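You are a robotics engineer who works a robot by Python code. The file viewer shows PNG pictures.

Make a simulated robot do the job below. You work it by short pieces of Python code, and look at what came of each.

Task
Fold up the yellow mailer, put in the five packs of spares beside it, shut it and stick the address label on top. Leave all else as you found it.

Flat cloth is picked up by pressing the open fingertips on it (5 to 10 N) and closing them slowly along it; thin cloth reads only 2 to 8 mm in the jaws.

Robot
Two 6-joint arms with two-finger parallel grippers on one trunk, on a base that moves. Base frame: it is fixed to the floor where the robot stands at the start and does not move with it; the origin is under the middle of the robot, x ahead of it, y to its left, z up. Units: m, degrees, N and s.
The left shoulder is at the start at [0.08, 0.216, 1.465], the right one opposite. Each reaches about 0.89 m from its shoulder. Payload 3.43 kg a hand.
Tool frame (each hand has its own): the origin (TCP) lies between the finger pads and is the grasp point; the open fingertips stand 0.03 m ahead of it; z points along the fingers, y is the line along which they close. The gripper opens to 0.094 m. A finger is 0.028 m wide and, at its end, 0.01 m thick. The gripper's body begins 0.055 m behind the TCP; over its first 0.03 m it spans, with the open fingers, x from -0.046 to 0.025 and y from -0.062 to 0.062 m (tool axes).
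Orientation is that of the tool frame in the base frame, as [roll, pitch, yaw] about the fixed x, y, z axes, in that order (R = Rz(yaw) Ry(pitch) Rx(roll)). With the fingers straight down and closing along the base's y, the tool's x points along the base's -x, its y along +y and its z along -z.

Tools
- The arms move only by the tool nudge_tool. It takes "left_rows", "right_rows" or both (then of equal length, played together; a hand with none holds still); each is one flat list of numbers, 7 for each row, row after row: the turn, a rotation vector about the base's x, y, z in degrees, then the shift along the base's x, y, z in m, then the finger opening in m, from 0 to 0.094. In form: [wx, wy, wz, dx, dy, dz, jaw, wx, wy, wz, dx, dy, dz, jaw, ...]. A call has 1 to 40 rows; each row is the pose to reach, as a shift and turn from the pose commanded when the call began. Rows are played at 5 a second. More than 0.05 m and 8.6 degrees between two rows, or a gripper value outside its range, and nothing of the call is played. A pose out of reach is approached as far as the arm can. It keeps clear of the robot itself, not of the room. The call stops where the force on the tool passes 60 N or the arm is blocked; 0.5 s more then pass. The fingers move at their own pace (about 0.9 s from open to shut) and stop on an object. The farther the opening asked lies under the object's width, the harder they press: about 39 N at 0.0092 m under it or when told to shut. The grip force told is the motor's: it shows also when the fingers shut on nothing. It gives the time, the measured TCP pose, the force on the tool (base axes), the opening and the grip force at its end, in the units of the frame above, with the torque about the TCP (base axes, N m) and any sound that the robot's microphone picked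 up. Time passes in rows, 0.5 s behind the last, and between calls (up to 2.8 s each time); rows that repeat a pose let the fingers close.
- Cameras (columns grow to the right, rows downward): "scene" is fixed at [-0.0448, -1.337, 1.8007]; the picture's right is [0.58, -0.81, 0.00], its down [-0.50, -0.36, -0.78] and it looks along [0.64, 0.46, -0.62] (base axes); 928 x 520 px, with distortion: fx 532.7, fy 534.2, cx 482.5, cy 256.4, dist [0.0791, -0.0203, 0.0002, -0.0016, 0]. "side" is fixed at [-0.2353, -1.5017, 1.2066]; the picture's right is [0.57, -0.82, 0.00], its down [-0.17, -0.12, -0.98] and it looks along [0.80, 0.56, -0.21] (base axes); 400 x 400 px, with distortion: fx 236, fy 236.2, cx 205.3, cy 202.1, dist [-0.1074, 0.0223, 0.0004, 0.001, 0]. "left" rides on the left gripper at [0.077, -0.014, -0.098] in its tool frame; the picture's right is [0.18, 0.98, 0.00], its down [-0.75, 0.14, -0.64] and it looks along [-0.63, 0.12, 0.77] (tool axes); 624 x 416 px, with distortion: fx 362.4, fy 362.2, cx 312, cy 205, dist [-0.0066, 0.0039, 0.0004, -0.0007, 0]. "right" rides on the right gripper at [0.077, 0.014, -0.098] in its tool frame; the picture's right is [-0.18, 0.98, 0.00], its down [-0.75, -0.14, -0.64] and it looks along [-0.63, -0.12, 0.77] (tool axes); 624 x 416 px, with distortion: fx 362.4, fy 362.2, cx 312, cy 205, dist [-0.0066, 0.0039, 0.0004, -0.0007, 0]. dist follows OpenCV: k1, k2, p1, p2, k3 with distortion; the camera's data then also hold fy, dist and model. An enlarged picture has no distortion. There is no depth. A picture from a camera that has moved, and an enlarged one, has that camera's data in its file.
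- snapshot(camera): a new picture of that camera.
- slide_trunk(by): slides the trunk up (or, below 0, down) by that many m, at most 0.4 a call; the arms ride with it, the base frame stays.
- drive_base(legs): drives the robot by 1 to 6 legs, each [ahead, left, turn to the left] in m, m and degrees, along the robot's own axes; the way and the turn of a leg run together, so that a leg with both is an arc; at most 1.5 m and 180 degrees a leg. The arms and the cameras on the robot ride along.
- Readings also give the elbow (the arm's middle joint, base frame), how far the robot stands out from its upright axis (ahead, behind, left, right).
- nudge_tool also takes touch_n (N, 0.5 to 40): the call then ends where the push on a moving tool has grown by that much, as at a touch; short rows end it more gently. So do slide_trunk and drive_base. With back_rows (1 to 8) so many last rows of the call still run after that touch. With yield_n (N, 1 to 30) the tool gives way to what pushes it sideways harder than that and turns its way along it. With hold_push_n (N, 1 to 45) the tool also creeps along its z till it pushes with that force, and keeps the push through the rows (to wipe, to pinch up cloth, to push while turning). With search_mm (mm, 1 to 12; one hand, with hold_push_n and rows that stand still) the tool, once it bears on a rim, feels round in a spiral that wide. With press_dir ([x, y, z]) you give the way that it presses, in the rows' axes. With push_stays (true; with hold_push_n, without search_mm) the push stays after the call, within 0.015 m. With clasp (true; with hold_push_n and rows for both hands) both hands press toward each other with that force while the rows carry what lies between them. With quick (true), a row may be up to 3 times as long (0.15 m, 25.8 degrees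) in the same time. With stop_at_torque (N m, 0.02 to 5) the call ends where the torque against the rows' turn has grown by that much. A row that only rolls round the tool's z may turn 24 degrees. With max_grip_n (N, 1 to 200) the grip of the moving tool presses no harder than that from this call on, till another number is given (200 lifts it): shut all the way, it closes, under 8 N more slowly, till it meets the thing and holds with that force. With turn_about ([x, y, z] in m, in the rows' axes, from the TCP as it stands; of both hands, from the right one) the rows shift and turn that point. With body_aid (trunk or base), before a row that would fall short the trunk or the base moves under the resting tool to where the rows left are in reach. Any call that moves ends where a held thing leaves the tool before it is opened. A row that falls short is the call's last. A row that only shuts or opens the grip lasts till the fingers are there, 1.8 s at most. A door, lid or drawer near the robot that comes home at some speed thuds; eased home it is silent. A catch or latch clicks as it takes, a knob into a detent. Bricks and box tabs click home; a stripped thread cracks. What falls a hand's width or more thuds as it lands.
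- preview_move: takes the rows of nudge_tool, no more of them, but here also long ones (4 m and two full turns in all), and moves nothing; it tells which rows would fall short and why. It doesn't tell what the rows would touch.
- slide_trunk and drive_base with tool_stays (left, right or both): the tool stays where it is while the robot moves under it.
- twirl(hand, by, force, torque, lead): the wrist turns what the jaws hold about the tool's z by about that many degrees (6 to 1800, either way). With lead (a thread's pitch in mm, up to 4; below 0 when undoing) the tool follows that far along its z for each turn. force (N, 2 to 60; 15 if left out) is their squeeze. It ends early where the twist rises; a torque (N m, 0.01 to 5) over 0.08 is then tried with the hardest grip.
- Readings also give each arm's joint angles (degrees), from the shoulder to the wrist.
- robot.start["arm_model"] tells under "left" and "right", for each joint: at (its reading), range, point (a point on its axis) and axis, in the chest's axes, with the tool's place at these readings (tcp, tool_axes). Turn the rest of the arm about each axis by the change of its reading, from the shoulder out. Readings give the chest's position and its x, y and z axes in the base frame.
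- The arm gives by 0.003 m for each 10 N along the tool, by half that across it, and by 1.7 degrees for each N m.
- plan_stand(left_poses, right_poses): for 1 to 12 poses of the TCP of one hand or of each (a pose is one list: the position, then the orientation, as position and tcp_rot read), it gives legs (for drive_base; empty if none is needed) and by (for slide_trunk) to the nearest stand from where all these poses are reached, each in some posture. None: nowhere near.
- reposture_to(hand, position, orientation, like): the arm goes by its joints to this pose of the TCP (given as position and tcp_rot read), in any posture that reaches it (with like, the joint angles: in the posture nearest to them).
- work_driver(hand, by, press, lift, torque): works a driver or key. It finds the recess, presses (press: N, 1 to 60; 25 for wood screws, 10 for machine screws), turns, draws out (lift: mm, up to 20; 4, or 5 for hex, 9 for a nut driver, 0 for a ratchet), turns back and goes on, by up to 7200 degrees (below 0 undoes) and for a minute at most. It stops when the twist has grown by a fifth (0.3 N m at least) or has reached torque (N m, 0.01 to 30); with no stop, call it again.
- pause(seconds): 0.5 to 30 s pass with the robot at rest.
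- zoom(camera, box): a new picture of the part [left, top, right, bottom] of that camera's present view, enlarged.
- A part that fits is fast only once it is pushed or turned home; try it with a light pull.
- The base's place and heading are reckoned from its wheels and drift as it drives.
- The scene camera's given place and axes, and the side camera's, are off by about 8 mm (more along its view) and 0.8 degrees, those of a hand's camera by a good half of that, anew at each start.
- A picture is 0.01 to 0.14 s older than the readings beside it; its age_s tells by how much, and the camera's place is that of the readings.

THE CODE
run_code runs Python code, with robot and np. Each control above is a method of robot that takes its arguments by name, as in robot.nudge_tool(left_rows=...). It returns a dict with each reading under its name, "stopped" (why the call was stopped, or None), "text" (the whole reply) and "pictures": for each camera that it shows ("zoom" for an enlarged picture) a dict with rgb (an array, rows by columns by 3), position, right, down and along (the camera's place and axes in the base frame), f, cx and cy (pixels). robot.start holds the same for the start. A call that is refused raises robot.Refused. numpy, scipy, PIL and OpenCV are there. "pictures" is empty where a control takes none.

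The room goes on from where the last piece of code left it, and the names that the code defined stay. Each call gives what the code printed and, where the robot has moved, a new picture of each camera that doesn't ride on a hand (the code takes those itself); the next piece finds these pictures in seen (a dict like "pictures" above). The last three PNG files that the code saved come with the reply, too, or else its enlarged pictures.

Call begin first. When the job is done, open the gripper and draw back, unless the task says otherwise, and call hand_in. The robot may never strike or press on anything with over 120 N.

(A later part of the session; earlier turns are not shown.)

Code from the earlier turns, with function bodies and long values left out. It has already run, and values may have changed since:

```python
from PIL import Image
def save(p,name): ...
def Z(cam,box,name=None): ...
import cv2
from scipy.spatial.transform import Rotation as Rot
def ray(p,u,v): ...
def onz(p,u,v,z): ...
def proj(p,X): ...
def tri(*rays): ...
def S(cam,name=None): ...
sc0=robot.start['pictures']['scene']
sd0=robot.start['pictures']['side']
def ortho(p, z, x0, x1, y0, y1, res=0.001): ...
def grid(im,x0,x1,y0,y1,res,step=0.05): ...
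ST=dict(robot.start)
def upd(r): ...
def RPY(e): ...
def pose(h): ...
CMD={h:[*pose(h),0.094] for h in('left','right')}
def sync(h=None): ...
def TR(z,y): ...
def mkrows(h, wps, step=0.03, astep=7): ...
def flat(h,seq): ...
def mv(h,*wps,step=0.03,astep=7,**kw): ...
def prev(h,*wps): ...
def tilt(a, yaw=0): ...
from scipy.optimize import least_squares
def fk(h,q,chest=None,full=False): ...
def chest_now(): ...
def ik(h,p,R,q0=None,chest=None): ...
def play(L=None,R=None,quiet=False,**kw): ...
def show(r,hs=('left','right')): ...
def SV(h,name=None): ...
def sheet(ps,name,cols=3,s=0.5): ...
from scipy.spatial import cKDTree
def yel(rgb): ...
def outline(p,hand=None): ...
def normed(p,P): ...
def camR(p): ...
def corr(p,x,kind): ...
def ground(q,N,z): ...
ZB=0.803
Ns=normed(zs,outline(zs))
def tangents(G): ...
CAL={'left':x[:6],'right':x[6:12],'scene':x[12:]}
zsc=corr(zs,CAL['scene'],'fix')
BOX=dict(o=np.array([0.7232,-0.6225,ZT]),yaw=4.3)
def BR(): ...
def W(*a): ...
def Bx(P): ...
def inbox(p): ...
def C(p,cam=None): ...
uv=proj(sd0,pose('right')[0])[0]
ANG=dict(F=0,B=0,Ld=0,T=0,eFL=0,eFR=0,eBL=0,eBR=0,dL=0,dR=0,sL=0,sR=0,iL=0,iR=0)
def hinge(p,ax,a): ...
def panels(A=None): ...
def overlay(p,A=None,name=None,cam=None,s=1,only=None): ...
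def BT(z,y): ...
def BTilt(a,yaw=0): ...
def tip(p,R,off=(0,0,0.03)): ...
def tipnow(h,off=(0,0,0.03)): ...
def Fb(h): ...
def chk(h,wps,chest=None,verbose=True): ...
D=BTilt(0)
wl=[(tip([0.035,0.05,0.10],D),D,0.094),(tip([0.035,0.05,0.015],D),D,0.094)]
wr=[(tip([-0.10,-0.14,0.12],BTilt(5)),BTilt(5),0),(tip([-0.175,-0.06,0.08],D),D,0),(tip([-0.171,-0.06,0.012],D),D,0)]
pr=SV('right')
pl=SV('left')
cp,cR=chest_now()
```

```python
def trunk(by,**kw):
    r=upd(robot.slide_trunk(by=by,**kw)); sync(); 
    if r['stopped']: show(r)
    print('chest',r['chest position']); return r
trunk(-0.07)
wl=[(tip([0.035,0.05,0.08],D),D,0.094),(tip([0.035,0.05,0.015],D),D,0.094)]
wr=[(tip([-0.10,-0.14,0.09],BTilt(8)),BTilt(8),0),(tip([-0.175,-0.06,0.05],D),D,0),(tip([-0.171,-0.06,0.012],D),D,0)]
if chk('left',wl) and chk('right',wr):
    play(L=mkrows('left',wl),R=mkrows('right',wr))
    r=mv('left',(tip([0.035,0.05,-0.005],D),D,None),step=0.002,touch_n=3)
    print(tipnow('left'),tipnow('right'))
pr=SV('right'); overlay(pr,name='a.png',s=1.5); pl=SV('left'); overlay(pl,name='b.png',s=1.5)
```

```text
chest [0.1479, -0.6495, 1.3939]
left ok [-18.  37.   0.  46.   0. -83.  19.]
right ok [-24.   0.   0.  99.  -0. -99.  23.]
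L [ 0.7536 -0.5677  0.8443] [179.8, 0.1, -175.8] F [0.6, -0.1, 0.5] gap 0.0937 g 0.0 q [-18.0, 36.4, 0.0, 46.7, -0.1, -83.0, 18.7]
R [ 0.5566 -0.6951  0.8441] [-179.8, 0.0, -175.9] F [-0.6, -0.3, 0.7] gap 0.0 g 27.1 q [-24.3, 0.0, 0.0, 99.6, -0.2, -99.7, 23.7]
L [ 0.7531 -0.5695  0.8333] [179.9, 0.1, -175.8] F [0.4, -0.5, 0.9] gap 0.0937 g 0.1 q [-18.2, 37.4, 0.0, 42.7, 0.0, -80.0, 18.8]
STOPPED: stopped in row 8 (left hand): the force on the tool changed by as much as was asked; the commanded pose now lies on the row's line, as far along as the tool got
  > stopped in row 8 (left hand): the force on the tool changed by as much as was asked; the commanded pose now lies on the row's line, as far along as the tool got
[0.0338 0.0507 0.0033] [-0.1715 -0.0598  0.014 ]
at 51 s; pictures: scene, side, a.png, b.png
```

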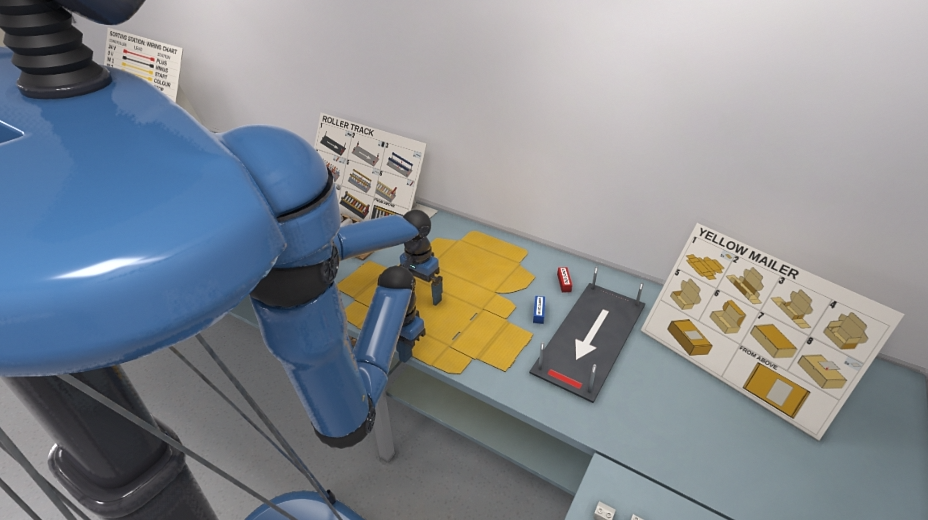

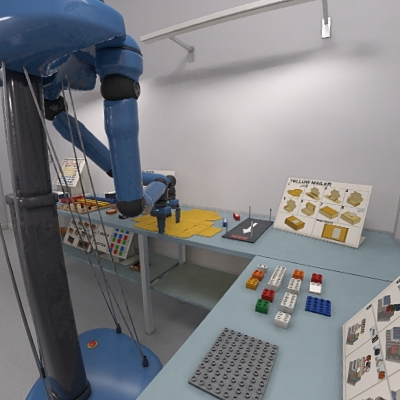

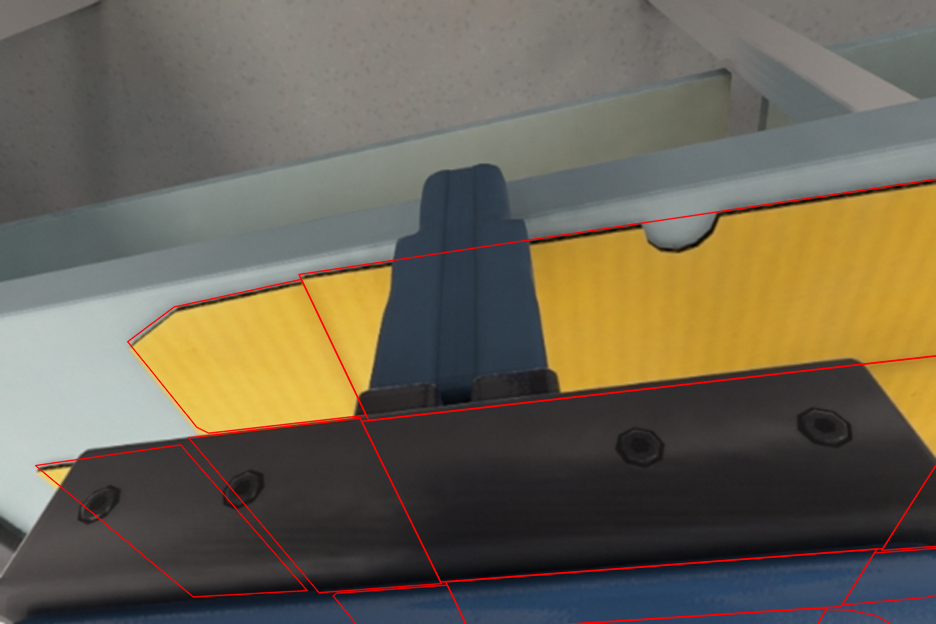

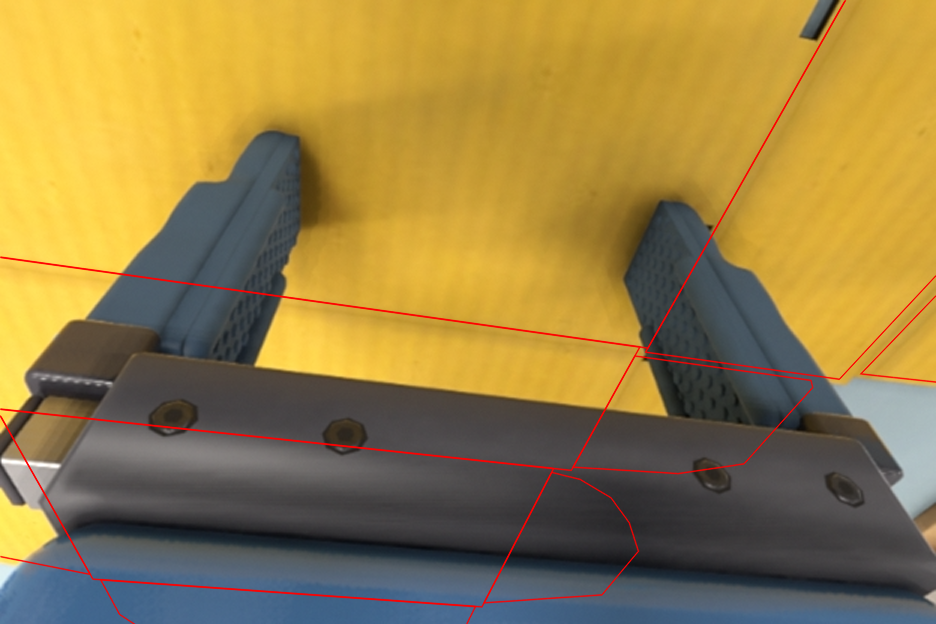

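```python
def hold(h,n=18,rows=8):
    r=mv(h,(None,None,None,rows),hold_push_n=n,push_stays=True); return r
hold('left',18)
r=mv('right',(tip([-0.168,-0.06,0.006],D),D,0),(tip([-0.168,-0.06,-0.003],D),D,0),step=0.0015,touch_n=2)
print(tipnow('right'))
show(ST,['left'])
```

```text
L [ 0.7531 -0.5696  0.8332] [179.9, 0.1, -175.8] F [-5.1, 2.4, 17.7] gap 0.0936 g 0.0 q [-18.2, 38.3, 0.0, 40.7, 0.0, -79.1, 18.8]
R [ 0.5586 -0.6923  0.8297] [-179.8, 0.3, -175.9] F [-0.3, -0.2, 0.7] gap 0.0 g 26.5 q [-24.0, 0.5, 0.0, 96.5, -0.1, -96.9, 23.4]
STOPPED: stopped in row 11 (right hand): the force on the tool changed by as much as was asked; the commanded pose now lies on the row's line, as far along as the tool got
  > stopped in row 11 (right hand): the force on the tool changed by as much as was asked; the commanded pose now lies on the row's line, as far along as the tool got
[-0.1692 -0.0574 -0.0003]
L [ 0.7531 -0.5696  0.8332] [179.9, 0.1, -175.8] F [-5.2, 2.8, 16.4] gap 0.0936 g 0.0 q [-18.2, 38.3, 0.0, 40.7, 0.0, -79.1, 18.8]
STOPPED: stopped in row 11 (right hand): the force on the tool changed by as much as was asked; the commanded pose now lies on the row's line, as far along as the tool got
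  > stopped in row 11 (right hand): the force on the tool changed by as much as was asked; the commanded pose now lies on the row's line, as far along as the tool got
at 55 s; pictures: scene, side
```

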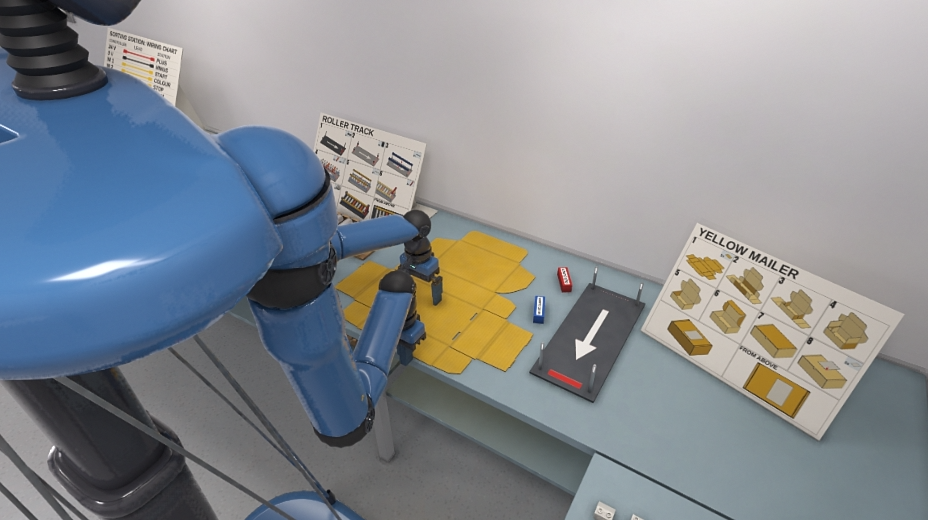

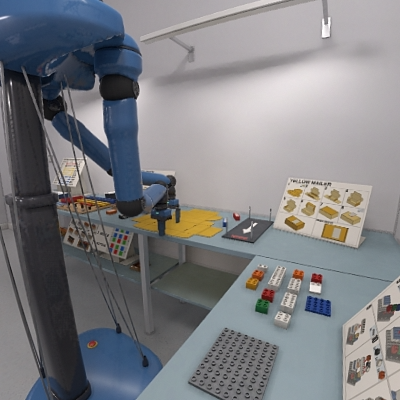

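```python
def rel(h,d): return CMD[h][0]+BR().apply(np.array(d,float))
def show(r,hs=('left','right')):
    for h in hs:
        p,R=pose(h)
        print(h[0].upper(),'tip',tipnow(h),'rot',r[h+'_tcp_rot'],'F',Fb(h).round(1),'gap',r[h+'_finger_gap'],'g',r[h+'_gripper_force'],'q',np.round(r[h+'_joint angles']).astype(int))
    known=('time','left_','right_','trunk travel','robot x','stands out','chest','left joints allow','right joints allow')
    for l in r['text'].split('\n'):
        if l and not l.startswith(known): print('  >',l[:260].replace('the force on the tool changed by as much as was asked; the commanded pose now lies on the row\'s line, as far along as the tool got','touch'))
r=mv('right',(rel('right',[0,0,0.0005]),None,None),(rel('right',[0.008,0,0.0005]),None,None),step=0.001,touch_n=4)
```

```text
R tip [-0.165  -0.0594  0.0003] rot [-179.7, 0.2, -175.9] F [-0.5 -0.8  0.9] gap 0.0 g 27.0 q [-24   1   0  96   0 -97  23]
  > stopped in row 9 (right hand): touch
at 58 s; pictures: scene, side
```

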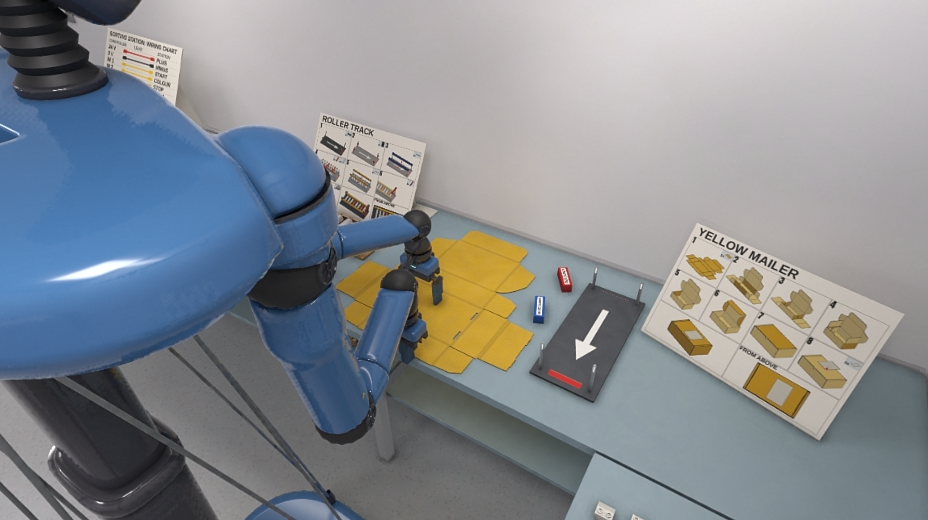

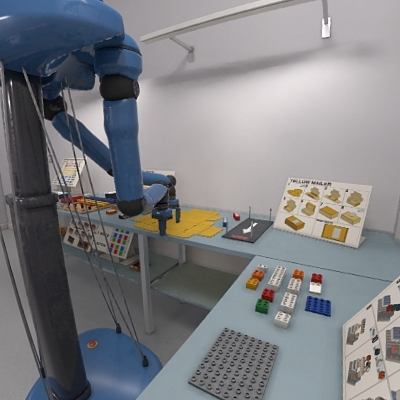

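```python
U=BR().apply([1,0,0]); V=BR().apply([0,1,0])
r=mv('right',(None,None,None,6),hold_push_n=5,press_dir=list(map(float,U)))
pr=SV('right','a.png')
```

```text
R tip [-0.1637 -0.0589  0.0002] rot [-179.8, -0.2, -175.9] F [-4.1  0.4  0. ] gap 0.0 g 26.9 q [-24   2   0  95   0 -97  23]
at 59 s; pictures: scene, side, a.png
```

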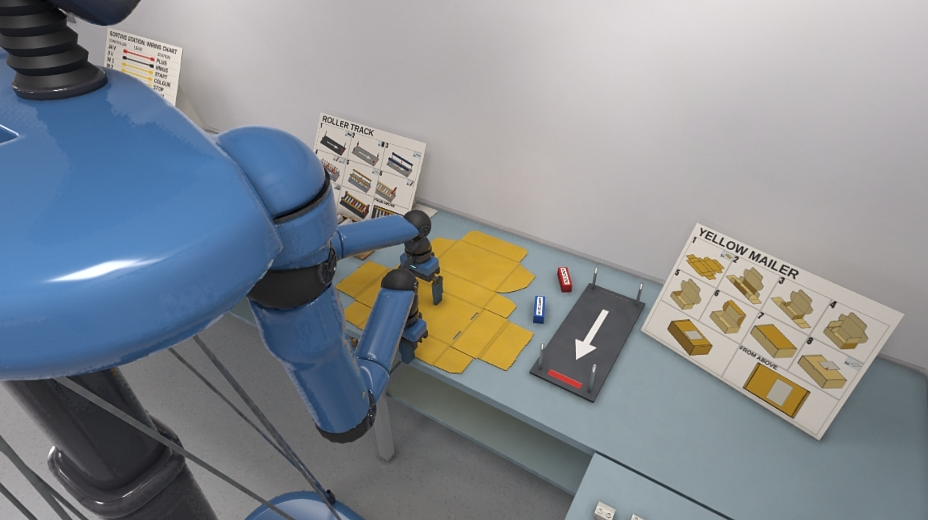

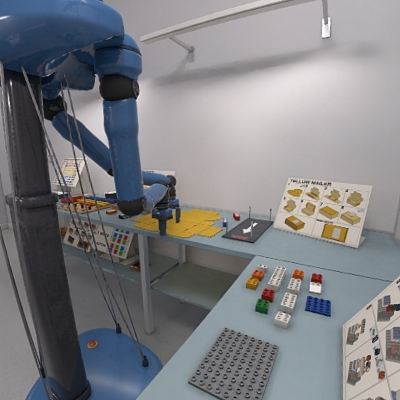

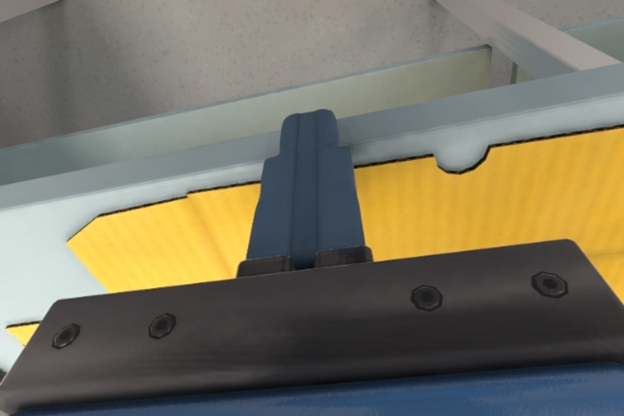

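```python
fl=lambda v:[float(a) for a in v]
def arcrows(h,d,L,hs):
    return [(rel(h,np.array(d,float)*(L-np.sqrt(L*L-z*z))+[0,0,z]),None,None,1) for z in hs]
r=mv('right',*arcrows('right',[1,0,0],0.076,np.arange(0.002,0.0221,0.002)),hold_push_n=5,press_dir=fl(U))
pr=SV('right','a.png')
z=Z('scene',[340,230,560,390],'b.png')
```

```text
R tip [-0.1484 -0.0578  0.0226] rot [180.0, 0.2, -175.9] F [-0.1 -0.4  0.3] gap 0.0 g 27.2 q [ -23    4    0   97    0 -100   22]
at 62 s; pictures: scene, side, a.png, b.png
```

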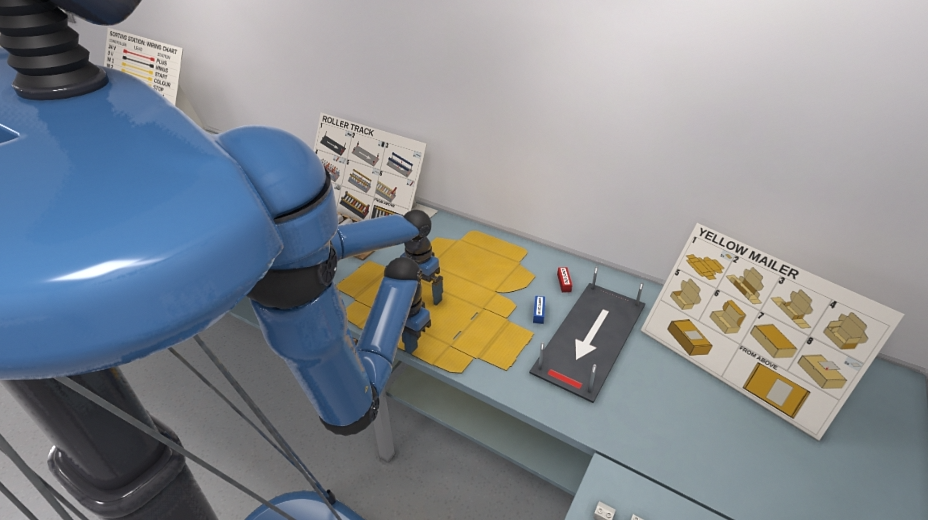

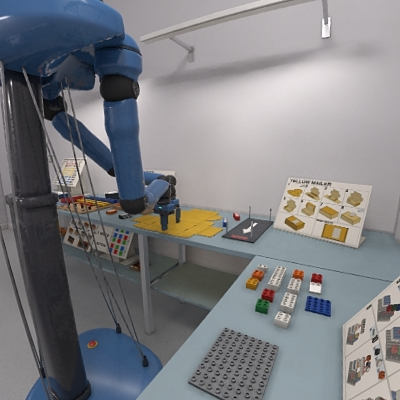

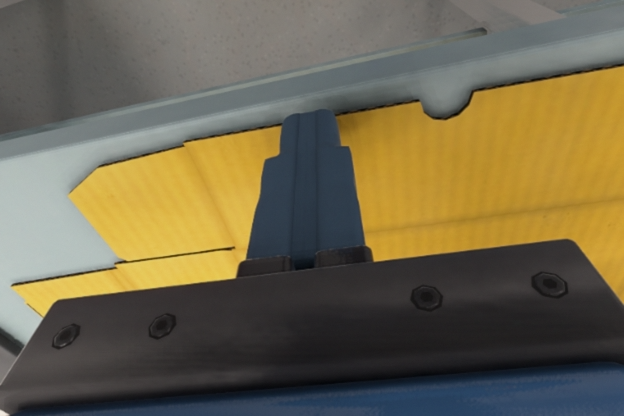

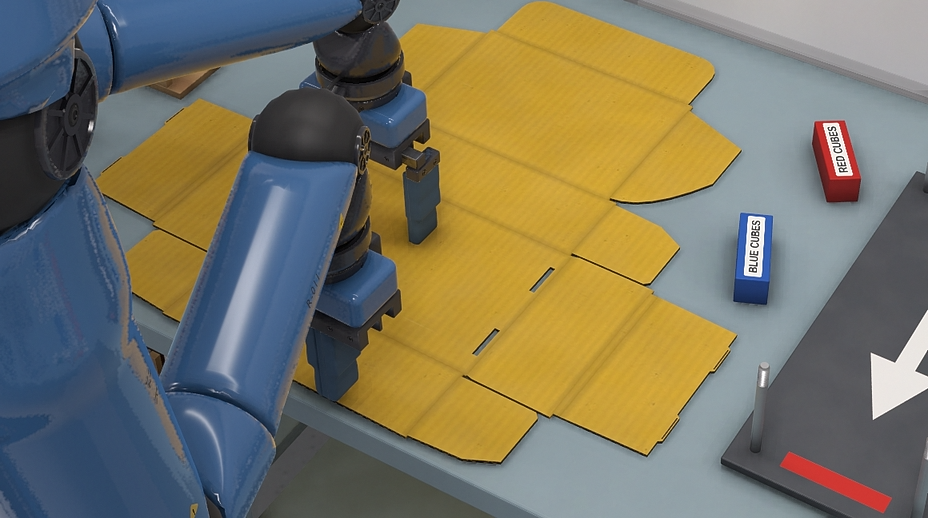

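```python
def RotB(ax,a): return Rot.from_rotvec(BR().apply(np.array(ax,float))*np.radians(a))
Rf=RotB([0,1,0],-6)*BTilt(0,90)
print(BR().inv().apply(Rf.as_matrix().T))
PADP=(0,0.047,0.03); PADN=(0,-0.047,0.03)
wr=[(tip([-0.15,-0.08,0.05],D),D,0.094),(tip([-0.156,-0.07,0.04],Rf,PADP),Rf,0.094),(tip([-0.155,-0.07,0.008],Rf,PADP),Rf,0.094)]
if chk('right',wr):
    mv('right',*wr,astep=8)
    print(tipnow('right',PADP))
pr=SV('right'); overlay(pr,name='a.png',s=1.5); show(ST,['left'])
```

```text
[[ 0.     -1.      0.    ]
 [-0.9945 -0.     -0.1045]
 [ 0.1045 -0.     -0.9945]]
right ok [-20.   5.   0.  93.  -2. -93. -71.]
R tip [-0.1069 -0.0709  0.0131] rot [-173.7, 0.0, -85.9] F [-0.3  0.4  0. ] gap 0.0937 g 0.1 q [-20   5   0  93  -2 -92 -71]
[-0.1537 -0.0708  0.0079]
L tip [0.0344 0.0499 0.0028] rot [180.0, 0.4, -175.6] F [-1.6  2.8 18. ] gap 0.0935 g 0.1 q [-18  38   0  40   0 -79  19]
at 66 s; pictures: scene, side, a.png
```

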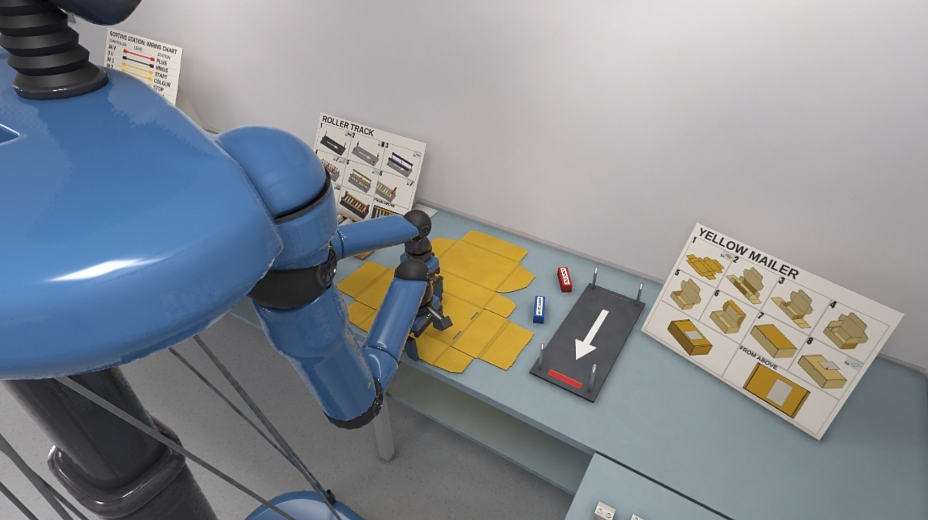

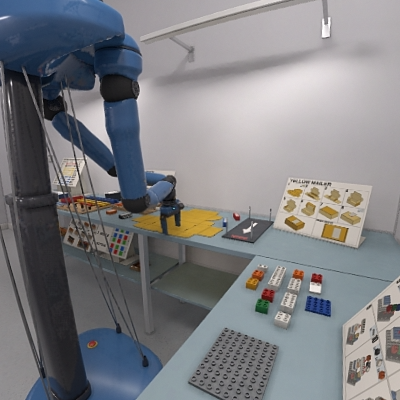

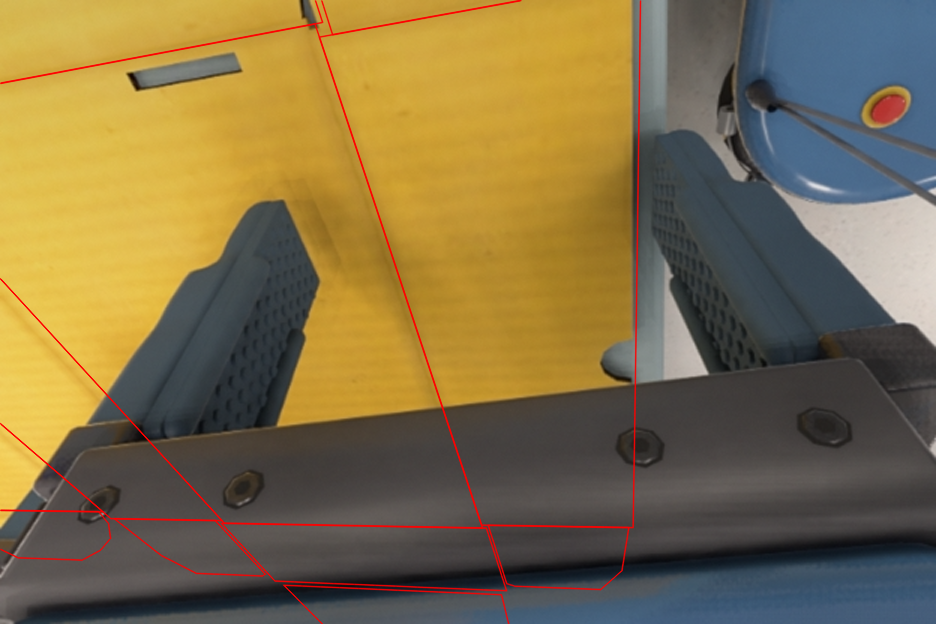

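```python
r=mv('right',(rel('right',[0,0,-0.011]),None,None),step=0.0015,touch_n=2); print(tipnow('right',PADP))
r=mv('right',(rel('right',[0,0,0.0003]),None,None),(rel('right',[0.007,0,0.0003]),None,None),step=0.001,touch_n=3); print(tipnow('right',PADP))
r=mv('right',(None,None,None,6),hold_push_n=6,press_dir=fl(U)); print(tipnow('right',PADP))
r=mv('right',(rel('right',[0.0003,0,0.006]),None,None,6),(None,None,None,3)); print(tipnow('right',PADP))
pr=SV('right'); overlay(pr,name='a.png',s=1.5)
```

```text
R tip [-0.1053 -0.0716  0.0058] rot [-173.7, 0.0, -85.9] F [0.3 0.7 0.1] gap 0.0937 g 0.0 q [-20   6   0  91  -2 -91 -71]
  > stopped in row 6 (right hand): touch
[-0.152  -0.0714  0.0006]
R tip [-0.1021 -0.0713  0.0062] rot [-173.8, 0.0, -85.9] F [-1.  -0.5  0.8] gap 0.0938 g 0.4 q [-20   6   0  91  -2 -91 -71]
  > stopped in row 7 (right hand): touch
[-0.1488 -0.0712  0.0011]
R tip [-0.101  -0.0724  0.0058] rot [-174.1, -0.1, -85.8] F [-6.2 -1.2  0. ] gap 0.094 g 2.1 q [-20   6   0  90  -2 -91 -71]
[-0.1478 -0.0723  0.0009]
R tip [-0.1006 -0.0722  0.0121] rot [-174.1, -0.2, -85.7] F [-5.6 -1.1 -1.6] gap 0.094 g 2.0 q [-20   6   0  91  -2 -92 -71]
[-0.1474 -0.0722  0.0072]
at 73 s; pictures: scene, side, a.png
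```

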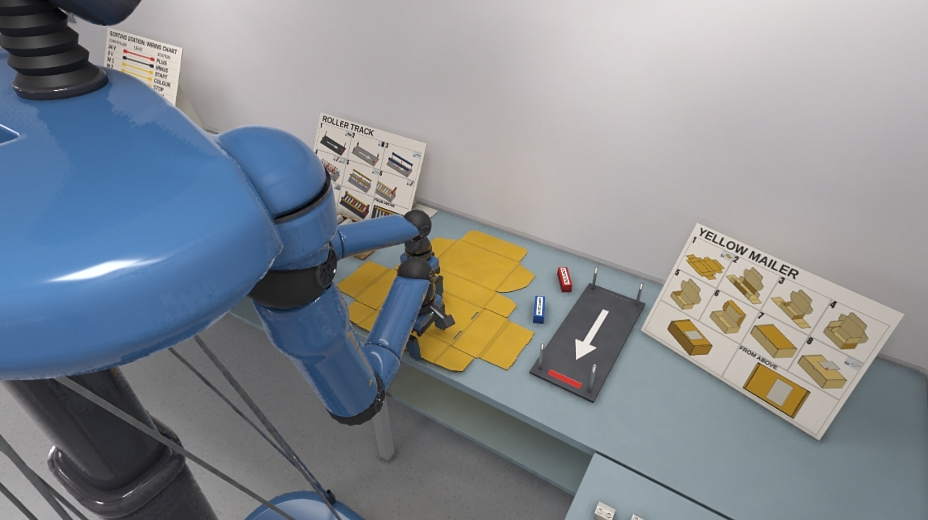

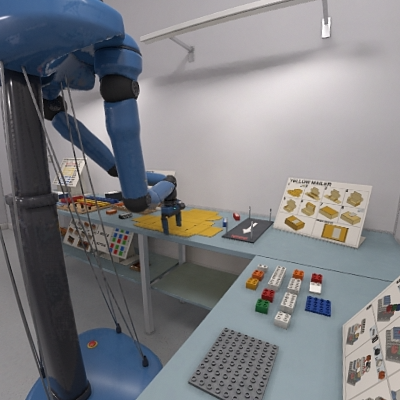

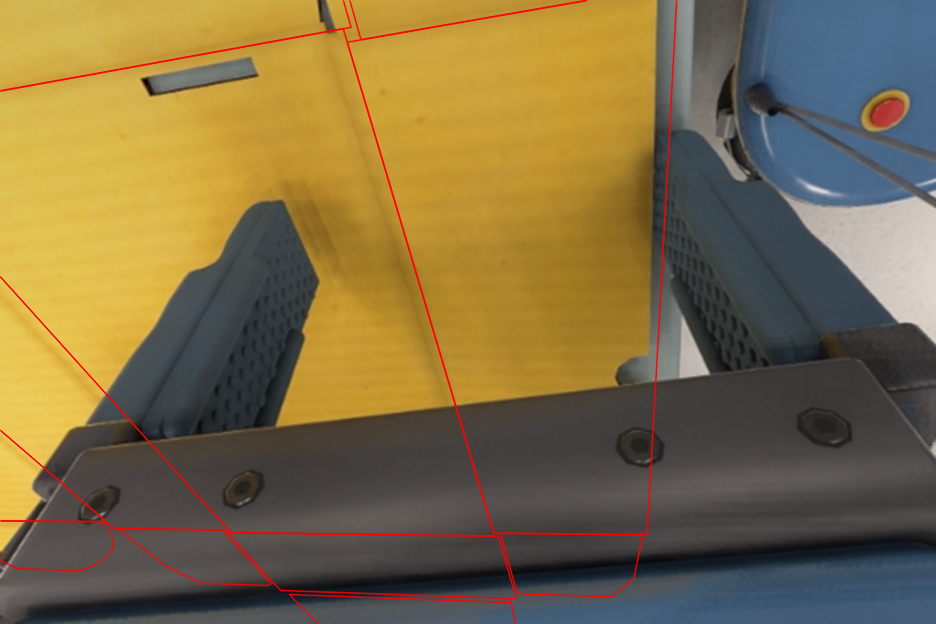

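```python
def arc(h,d,L,a0,a1,da=3):
    n=int(np.ceil(abs(a1-a0)/da)); f=lambda a:np.array(d,float)*(-L*np.cos(np.radians(a)))+[0,0,L*np.sin(np.radians(a))]
    return [(rel(h,f(a)-f(a0)),None,None,1) for a in np.linspace(a0,a1,n+1)[1:]]
r=mv('right',*arc('right',[1,0,0],0.0755,5,20),(None,None,None,3)); print(tipnow('right',PADP))
r=mv('right',*arc('right',[1,0,0],0.0755,20,40),(None,None,None,3)); print(tipnow('right',PADP))
pr=SV('right'); overlay(pr,dict(F=40),name='a.png',s=1.5)
z=Z('scene',[340,230,560,390],'b.png')
```

```text
R tip [-0.0948 -0.0711  0.0318] rot [-173.7, -0.1, -85.8] F [0.1 1.1 0.1] gap 0.0936 g 0.1 q [-20   7   0  94  -2 -95 -71]
[-0.1415 -0.071   0.0266]
R tip [-0.0822 -0.0719  0.0546] rot [-173.7, -0.1, -85.8] F [-0.7  0.2  0.3] gap 0.0936 g 0.0 q [-19  10   0  95  -2 -99 -72]
[-0.129  -0.0719  0.0494]
at 77 s; pictures: scene, side, a.png, b.png
```

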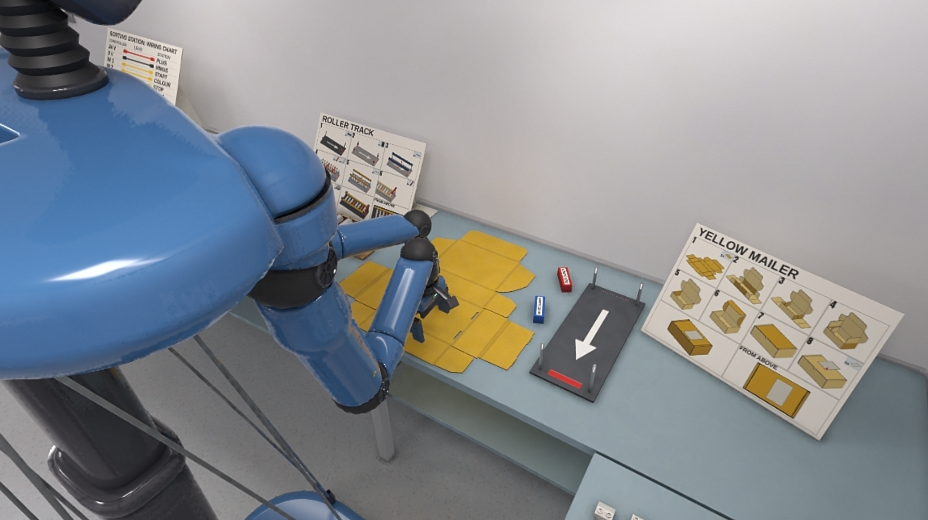

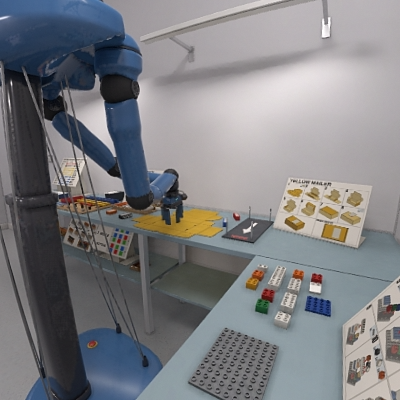

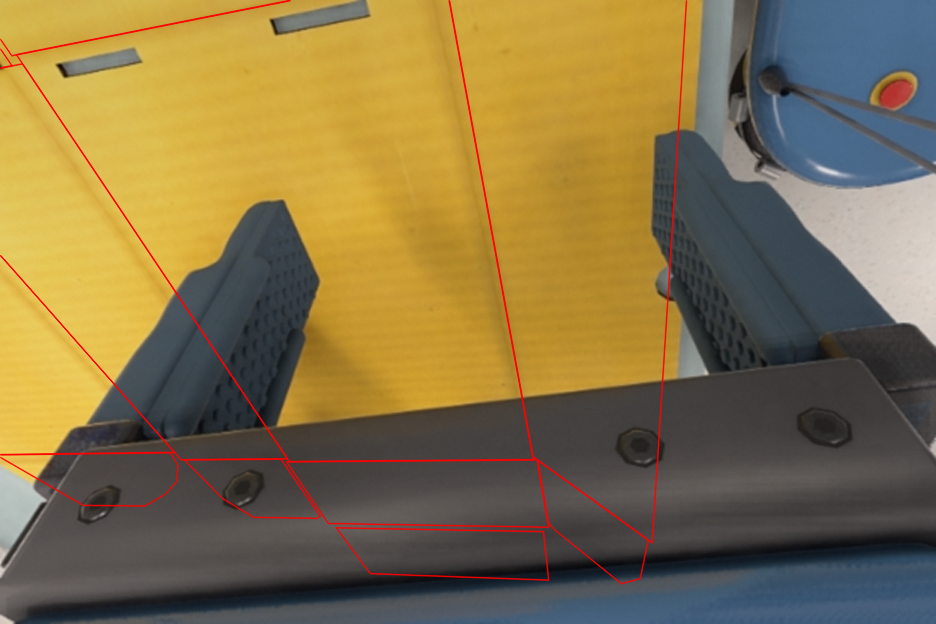

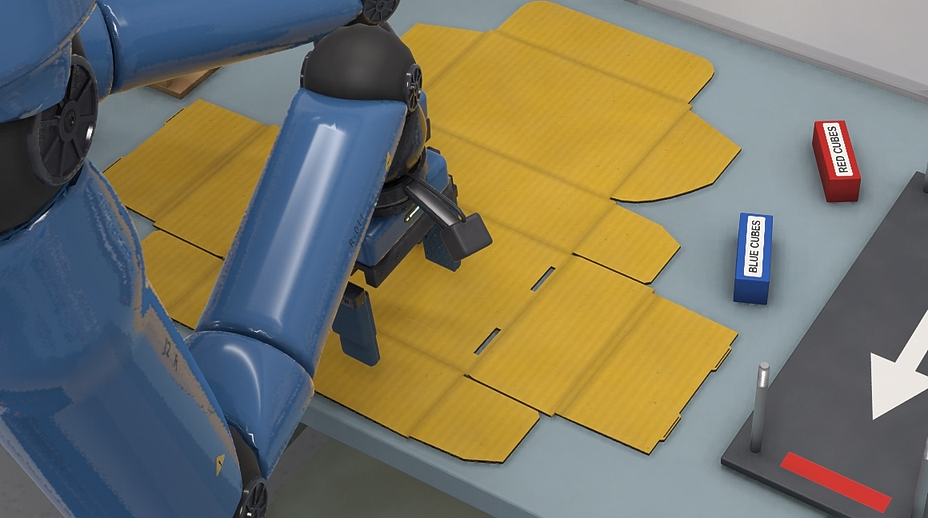

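```python
R45=BTilt(45)
wr=[(tip([-0.20,-0.09,0.07],Rf),Rf,0.0),(tip([-0.23,-0.07,0.04],R45),R45,0.0)]
print(chk('right',wr+[(tip([-0.2,-0.07,-0.03],R45),R45,0)]))
prev('right',*wr,(tip([-0.2,-0.07,-0.03],R45),R45,0))
r=mv('right',*wr,astep=8)
r=mv('left',(None,None,None,4),(rel('left',[-0.042,0,0]),None,None,14),(None,None,None,2),hold_push_n=12)
def SZ(box=[330,215,570,385],name=None):
    p=Z('scene',box,name); p['cam']='scene'; return p
def fitflat(ps,names=None,apply=True):
    P=panels(); segs=[]
    G=np.vstack([ground(C(p),normed(p,outline(p,p.get('hand')))[::3],ZB) for p in ps])
    G0=REF
    x=np.zeros(3); g=Bx(G)[:,:2]
    m=np.ones(len(G0),bool) if names is None else np.isin(REFN,names)
    t=cKDTree(G0[m]); nr=REFNRM[m]; G0=G0[m]
    def tr(x,g): c,s=np.cos(x[2]),np.sin(x[2]); return (g-x[:2])@np.array([[c,-s],[s,c]])
    for thr in(0.012,0.008,0.005,0.003,0.002,0.002,0.0015):
        d,i=t.query(tr(x,g)); ok=d<thr
        s=least_squares(lambda x:((tr(x,g[ok])-G0[i[ok]])*nr[i[ok]]).sum(1)*1000,x,loss='soft_l1',x_scale=0.01); x=s.x
    print('fit',x[:2],np.degrees(x[2]),ok.sum(),len(ok),s.fun.std())
    if apply: BOX['o']=W(x[0],x[1],0); BOX['yaw']+=np.degrees(x[2]); print(BOX)
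REF=Bx(ground(zsc,Ns,ZB))[:,:2]; _,REFNRM=tangents(REF)
def lab(p):
    u,v=p; s='L' if v>0 else 'R'
    if u<-0.081: return 'F'
    if u>0.081: return 'B'
    return 'base' if abs(v)<0.118 else s
REFN=np.array([lab(p) for p in REF])
BOX['o']=W(-0.039,0,0); BOX['yaw']+=0.8
z=SZ(); fitflat([z]); overlay(z,name='a.png')
```

```text
right ok [-45. -24.   0. 100. -41. -48.  64.]
True
every row is in reach
R tip [-0.2277 -0.0692  0.041 ] rot [-179.7, 45.4, -175.6] F [ 0.4 -0.1  0.5] gap 0.0001 g 30.2 q [-52 -30   0 116 -39 -61  63]
L tip [-0.005   0.0494  0.0035] rot [179.9, 0.5, -175.7] F [ 3.8 -0.7 12.7] gap 0.0936 g 0.1 q [-20  28   0  58   0 -86  20]
fit [ 0.0159 -0.002 ] 0.5705204790449739 2016 2664 0.20367923596643905
{'o': array([ 0.7003, -0.626 ,  0.8   ]), 'yaw': np.float64(5.670520479044973)}
at 85 s; pictures: scene, side, a.png
```

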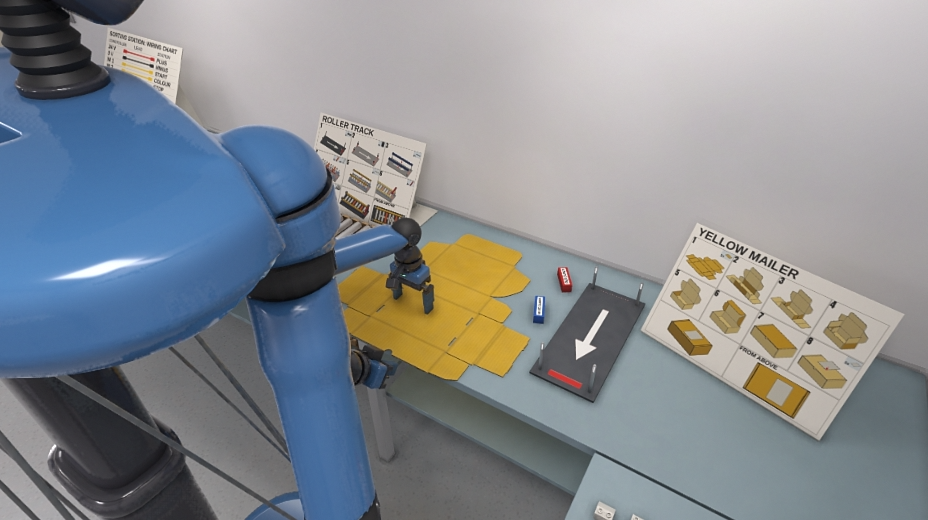

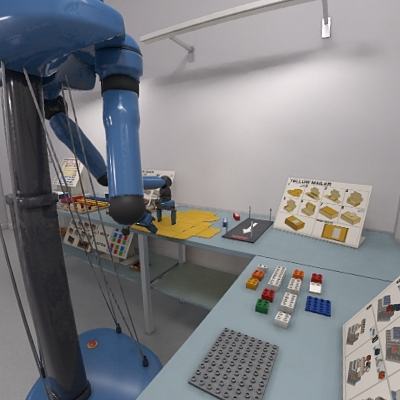

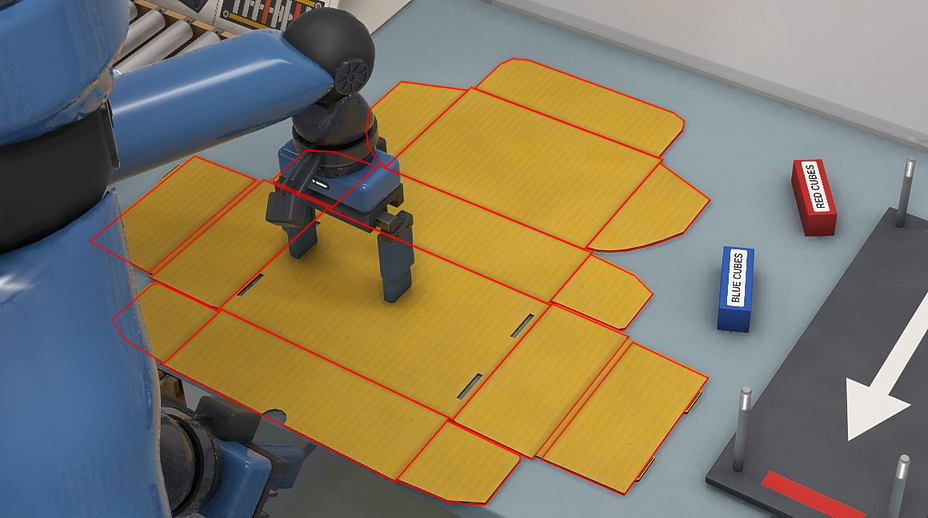

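```python
def place(h,p,R,jaw,n=18,zc=0.015,stays=True):
    t=tipnow(h)
    wps=[(tip([t[0],t[1],max(t[2],zc)],CMD[h][1]),None,None),(tip([p[0],p[1],zc],R),R,jaw),(tip([p[0],p[1],0.007],R),R,jaw)]
    mv(h,*wps,quiet=True)
    r=mv(h,(rel(h,[0,0,-0.01]),None,None),step=0.002,touch_n=3,quiet=True)
    if stays: return hold(h,n)
D=BTilt(0)
place('left',[0.04,0.03],D,0.094,stays=False)
r=mv('left',(None,None,None,6),(rel('left',[-0.02,0,0]),None,None,10),(None,None,None,2),hold_push_n=20)
BOX['o']=W(-0.015,0,0)
z=SZ(); fitflat([z]); 
place('left',[0.04,0.045],BTilt(0),0.094,n=25)
z=SZ(); fitflat([z]); overlay(z,name='a.png')
pr=SV('right'); overlay(pr,name='b.png',s=1.5)
```

```text
L tip [0.0377 0.0315 0.0026] rot [180.0, -0.2, -174.4] F [ 0.1 -0.7  0.2] gap 0.0934 g 0.1 q [-21  34   0  48   0 -83  23]
  > stopped in row 1 (left hand): touch
L tip [0.0207 0.0304 0.0044] rot [-180.0, 0.1, -174.4] F [ 5.9  0.2 20.1] gap 0.0935 g 0.2 q [-22  31   0  54   0 -85  24]
fit [ 0.0027 -0.0009] 0.33234627354404933 1947 2734 0.20377880730244963
{'o': array([ 0.6882, -0.6281,  0.8   ]), 'yaw': np.float64(6.002866752589022)}
L tip [0.0371 0.0469 0.0019] rot [-180.0, -0.7, -173.8] F [ 0.7 -0.2  2.9] gap 0.0937 g 0.1 q [-20  31   0  55   0 -86  22]
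  > stopped in row 1 (left hand): touch
L tip [0.0371 0.0469 0.0016] rot [180.0, -0.3, -173.9] F [-5.1  0.8 26.1] gap 0.0937 g 0.0 q [-20  31   0  54   0 -85  22]
fit [0.0007 0.0021] -0.05055165185351256 1953 2743 0.20384281160238826
{'o': array([ 0.6886, -0.6259,  0.8   ]), 'yaw': np.float64(5.952315100735509)}
at 94 s; pictures: scene, side, a.png, b.png
```

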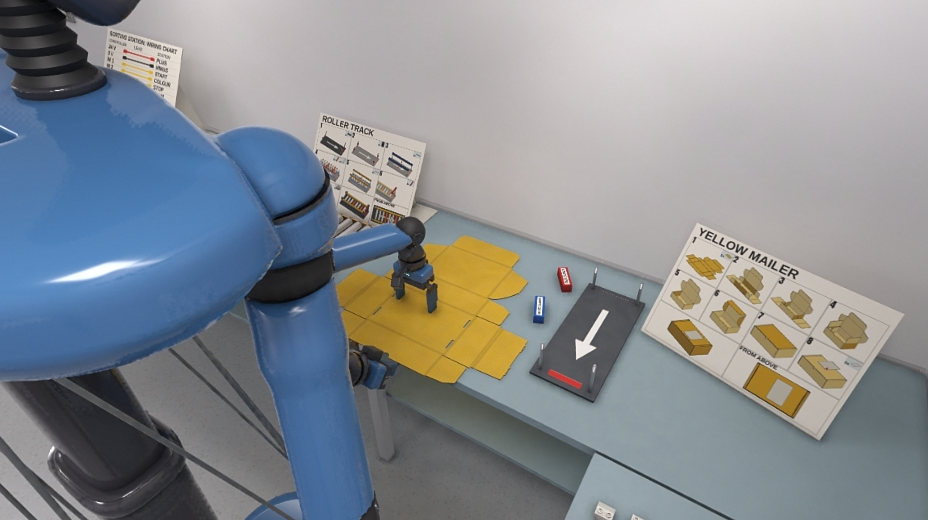

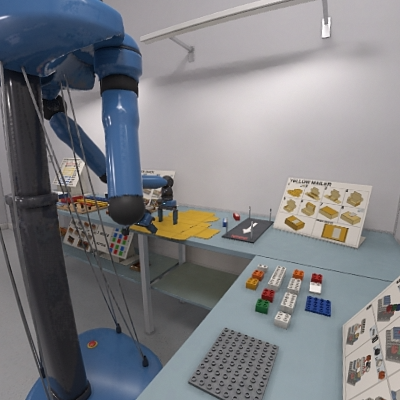

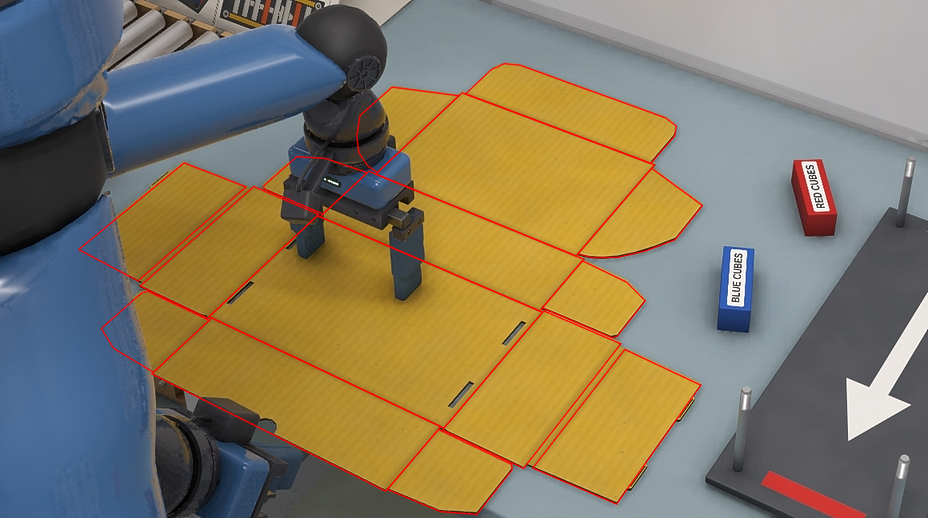

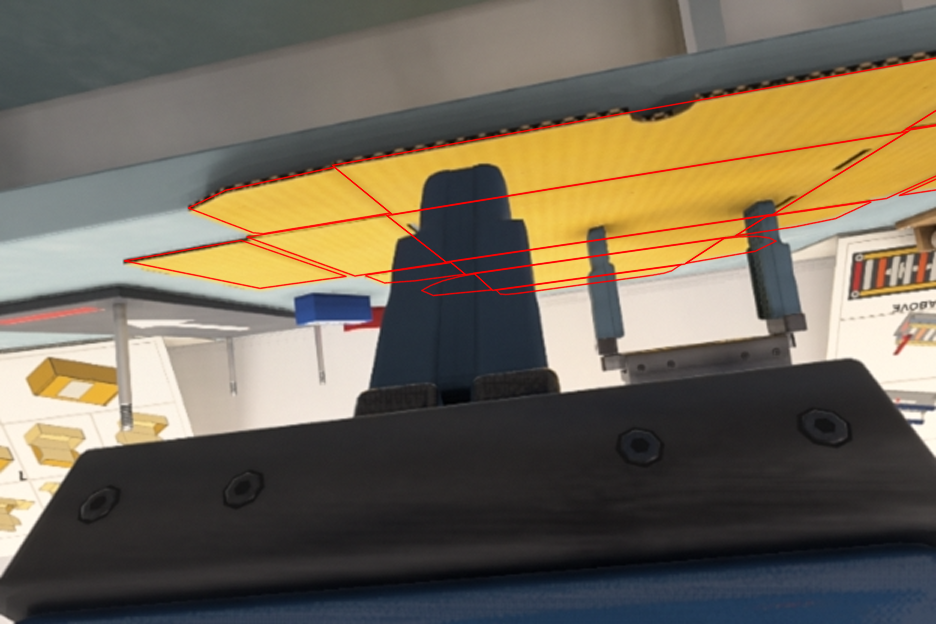

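```python
TIPU=(-0.014,0,0.03); R45=BTilt(45)
def Fpt(a,r=0.062,v=-0.055): return [-0.076-r*np.cos(np.radians(a)),v,r*np.sin(np.radians(a))]
mv('right',(tip([-0.18,-0.055,0.02],R45,TIPU),R45,0),(tip([-0.175,-0.055,-0.022],R45,TIPU),R45,0),(tip([-0.139,-0.055,-0.022],R45,TIPU),R45,0),step=0.015)
for a0,a1 in((-18,0),(0,15),(15,35),(35,60),(60,90)):
    r=mv('right',*[(tip(Fpt(a),R45,TIPU),R45,0,1) for a in np.linspace(a0,a1,6)[1:]],(None,None,None,3))
    print(a1,tipnow('right',TIPU),Fb('left'))
    if r['bad']: break
z=SZ(); overlay(z,dict(F=93),name='a.png')
```

```text
R tip [-0.1457 -0.0549 -0.032 ] rot [-179.7, 45.1, -173.8] F [0.9 0.6 0. ] gap 0.0001 g 30.3 q [-42 -21   0  98 -38 -46  59]
R tip [-0.1463 -0.0556 -0.0082] rot [-179.9, 45.1, -173.9] F [-1.6 -0.2 -1.5] gap 0.0001 g 30.8 q [-42 -22   0 103 -36 -49  56]
0 [-0.1364 -0.0556  0.0017] [-5.1055  2.141  24.4   ]
R tip [-0.1453 -0.0555  0.0097] rot [-179.9, 44.9, -173.8] F [-2.4 -1.9 -3.9] gap 0.0001 g 30.3 q [-42 -22   0 106 -35 -52  53]
15 [-0.1354 -0.0555  0.0196] [-4.455   0.6656 24.9   ]
R tip [-0.1351 -0.0544  0.0273] rot [-179.9, 44.9, -173.8] F [-1.4  0.8 -3.1] gap 0.0001 g 29.6 q [-40 -22   0 109 -32 -54  49]
35 [-0.1252 -0.0543  0.0372] [-2.6647  0.4789 24.3   ]
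R tip [-0.1171 -0.056   0.0436] rot [-179.7, 45.0, -173.9] F [-4.2  0.5 -1.3] gap 0.0001 g 30.6 q [-37 -20   0 111 -29 -56  44]
60 [-0.1072 -0.0559  0.0535] [-1.5084  0.9616 23.8   ]
R tip [-0.0843 -0.055   0.0544] rot [-179.9, 45.0, -173.9] F [-3.2  0.4 -1.1] gap 0.0001 g 30.5 q [-33 -16   0 110 -26 -56  38]
90 [-0.0744 -0.0549  0.0643] [-1.3552 -0.462  24.6   ]
at 104 s; pictures: scene, side, a.png
```

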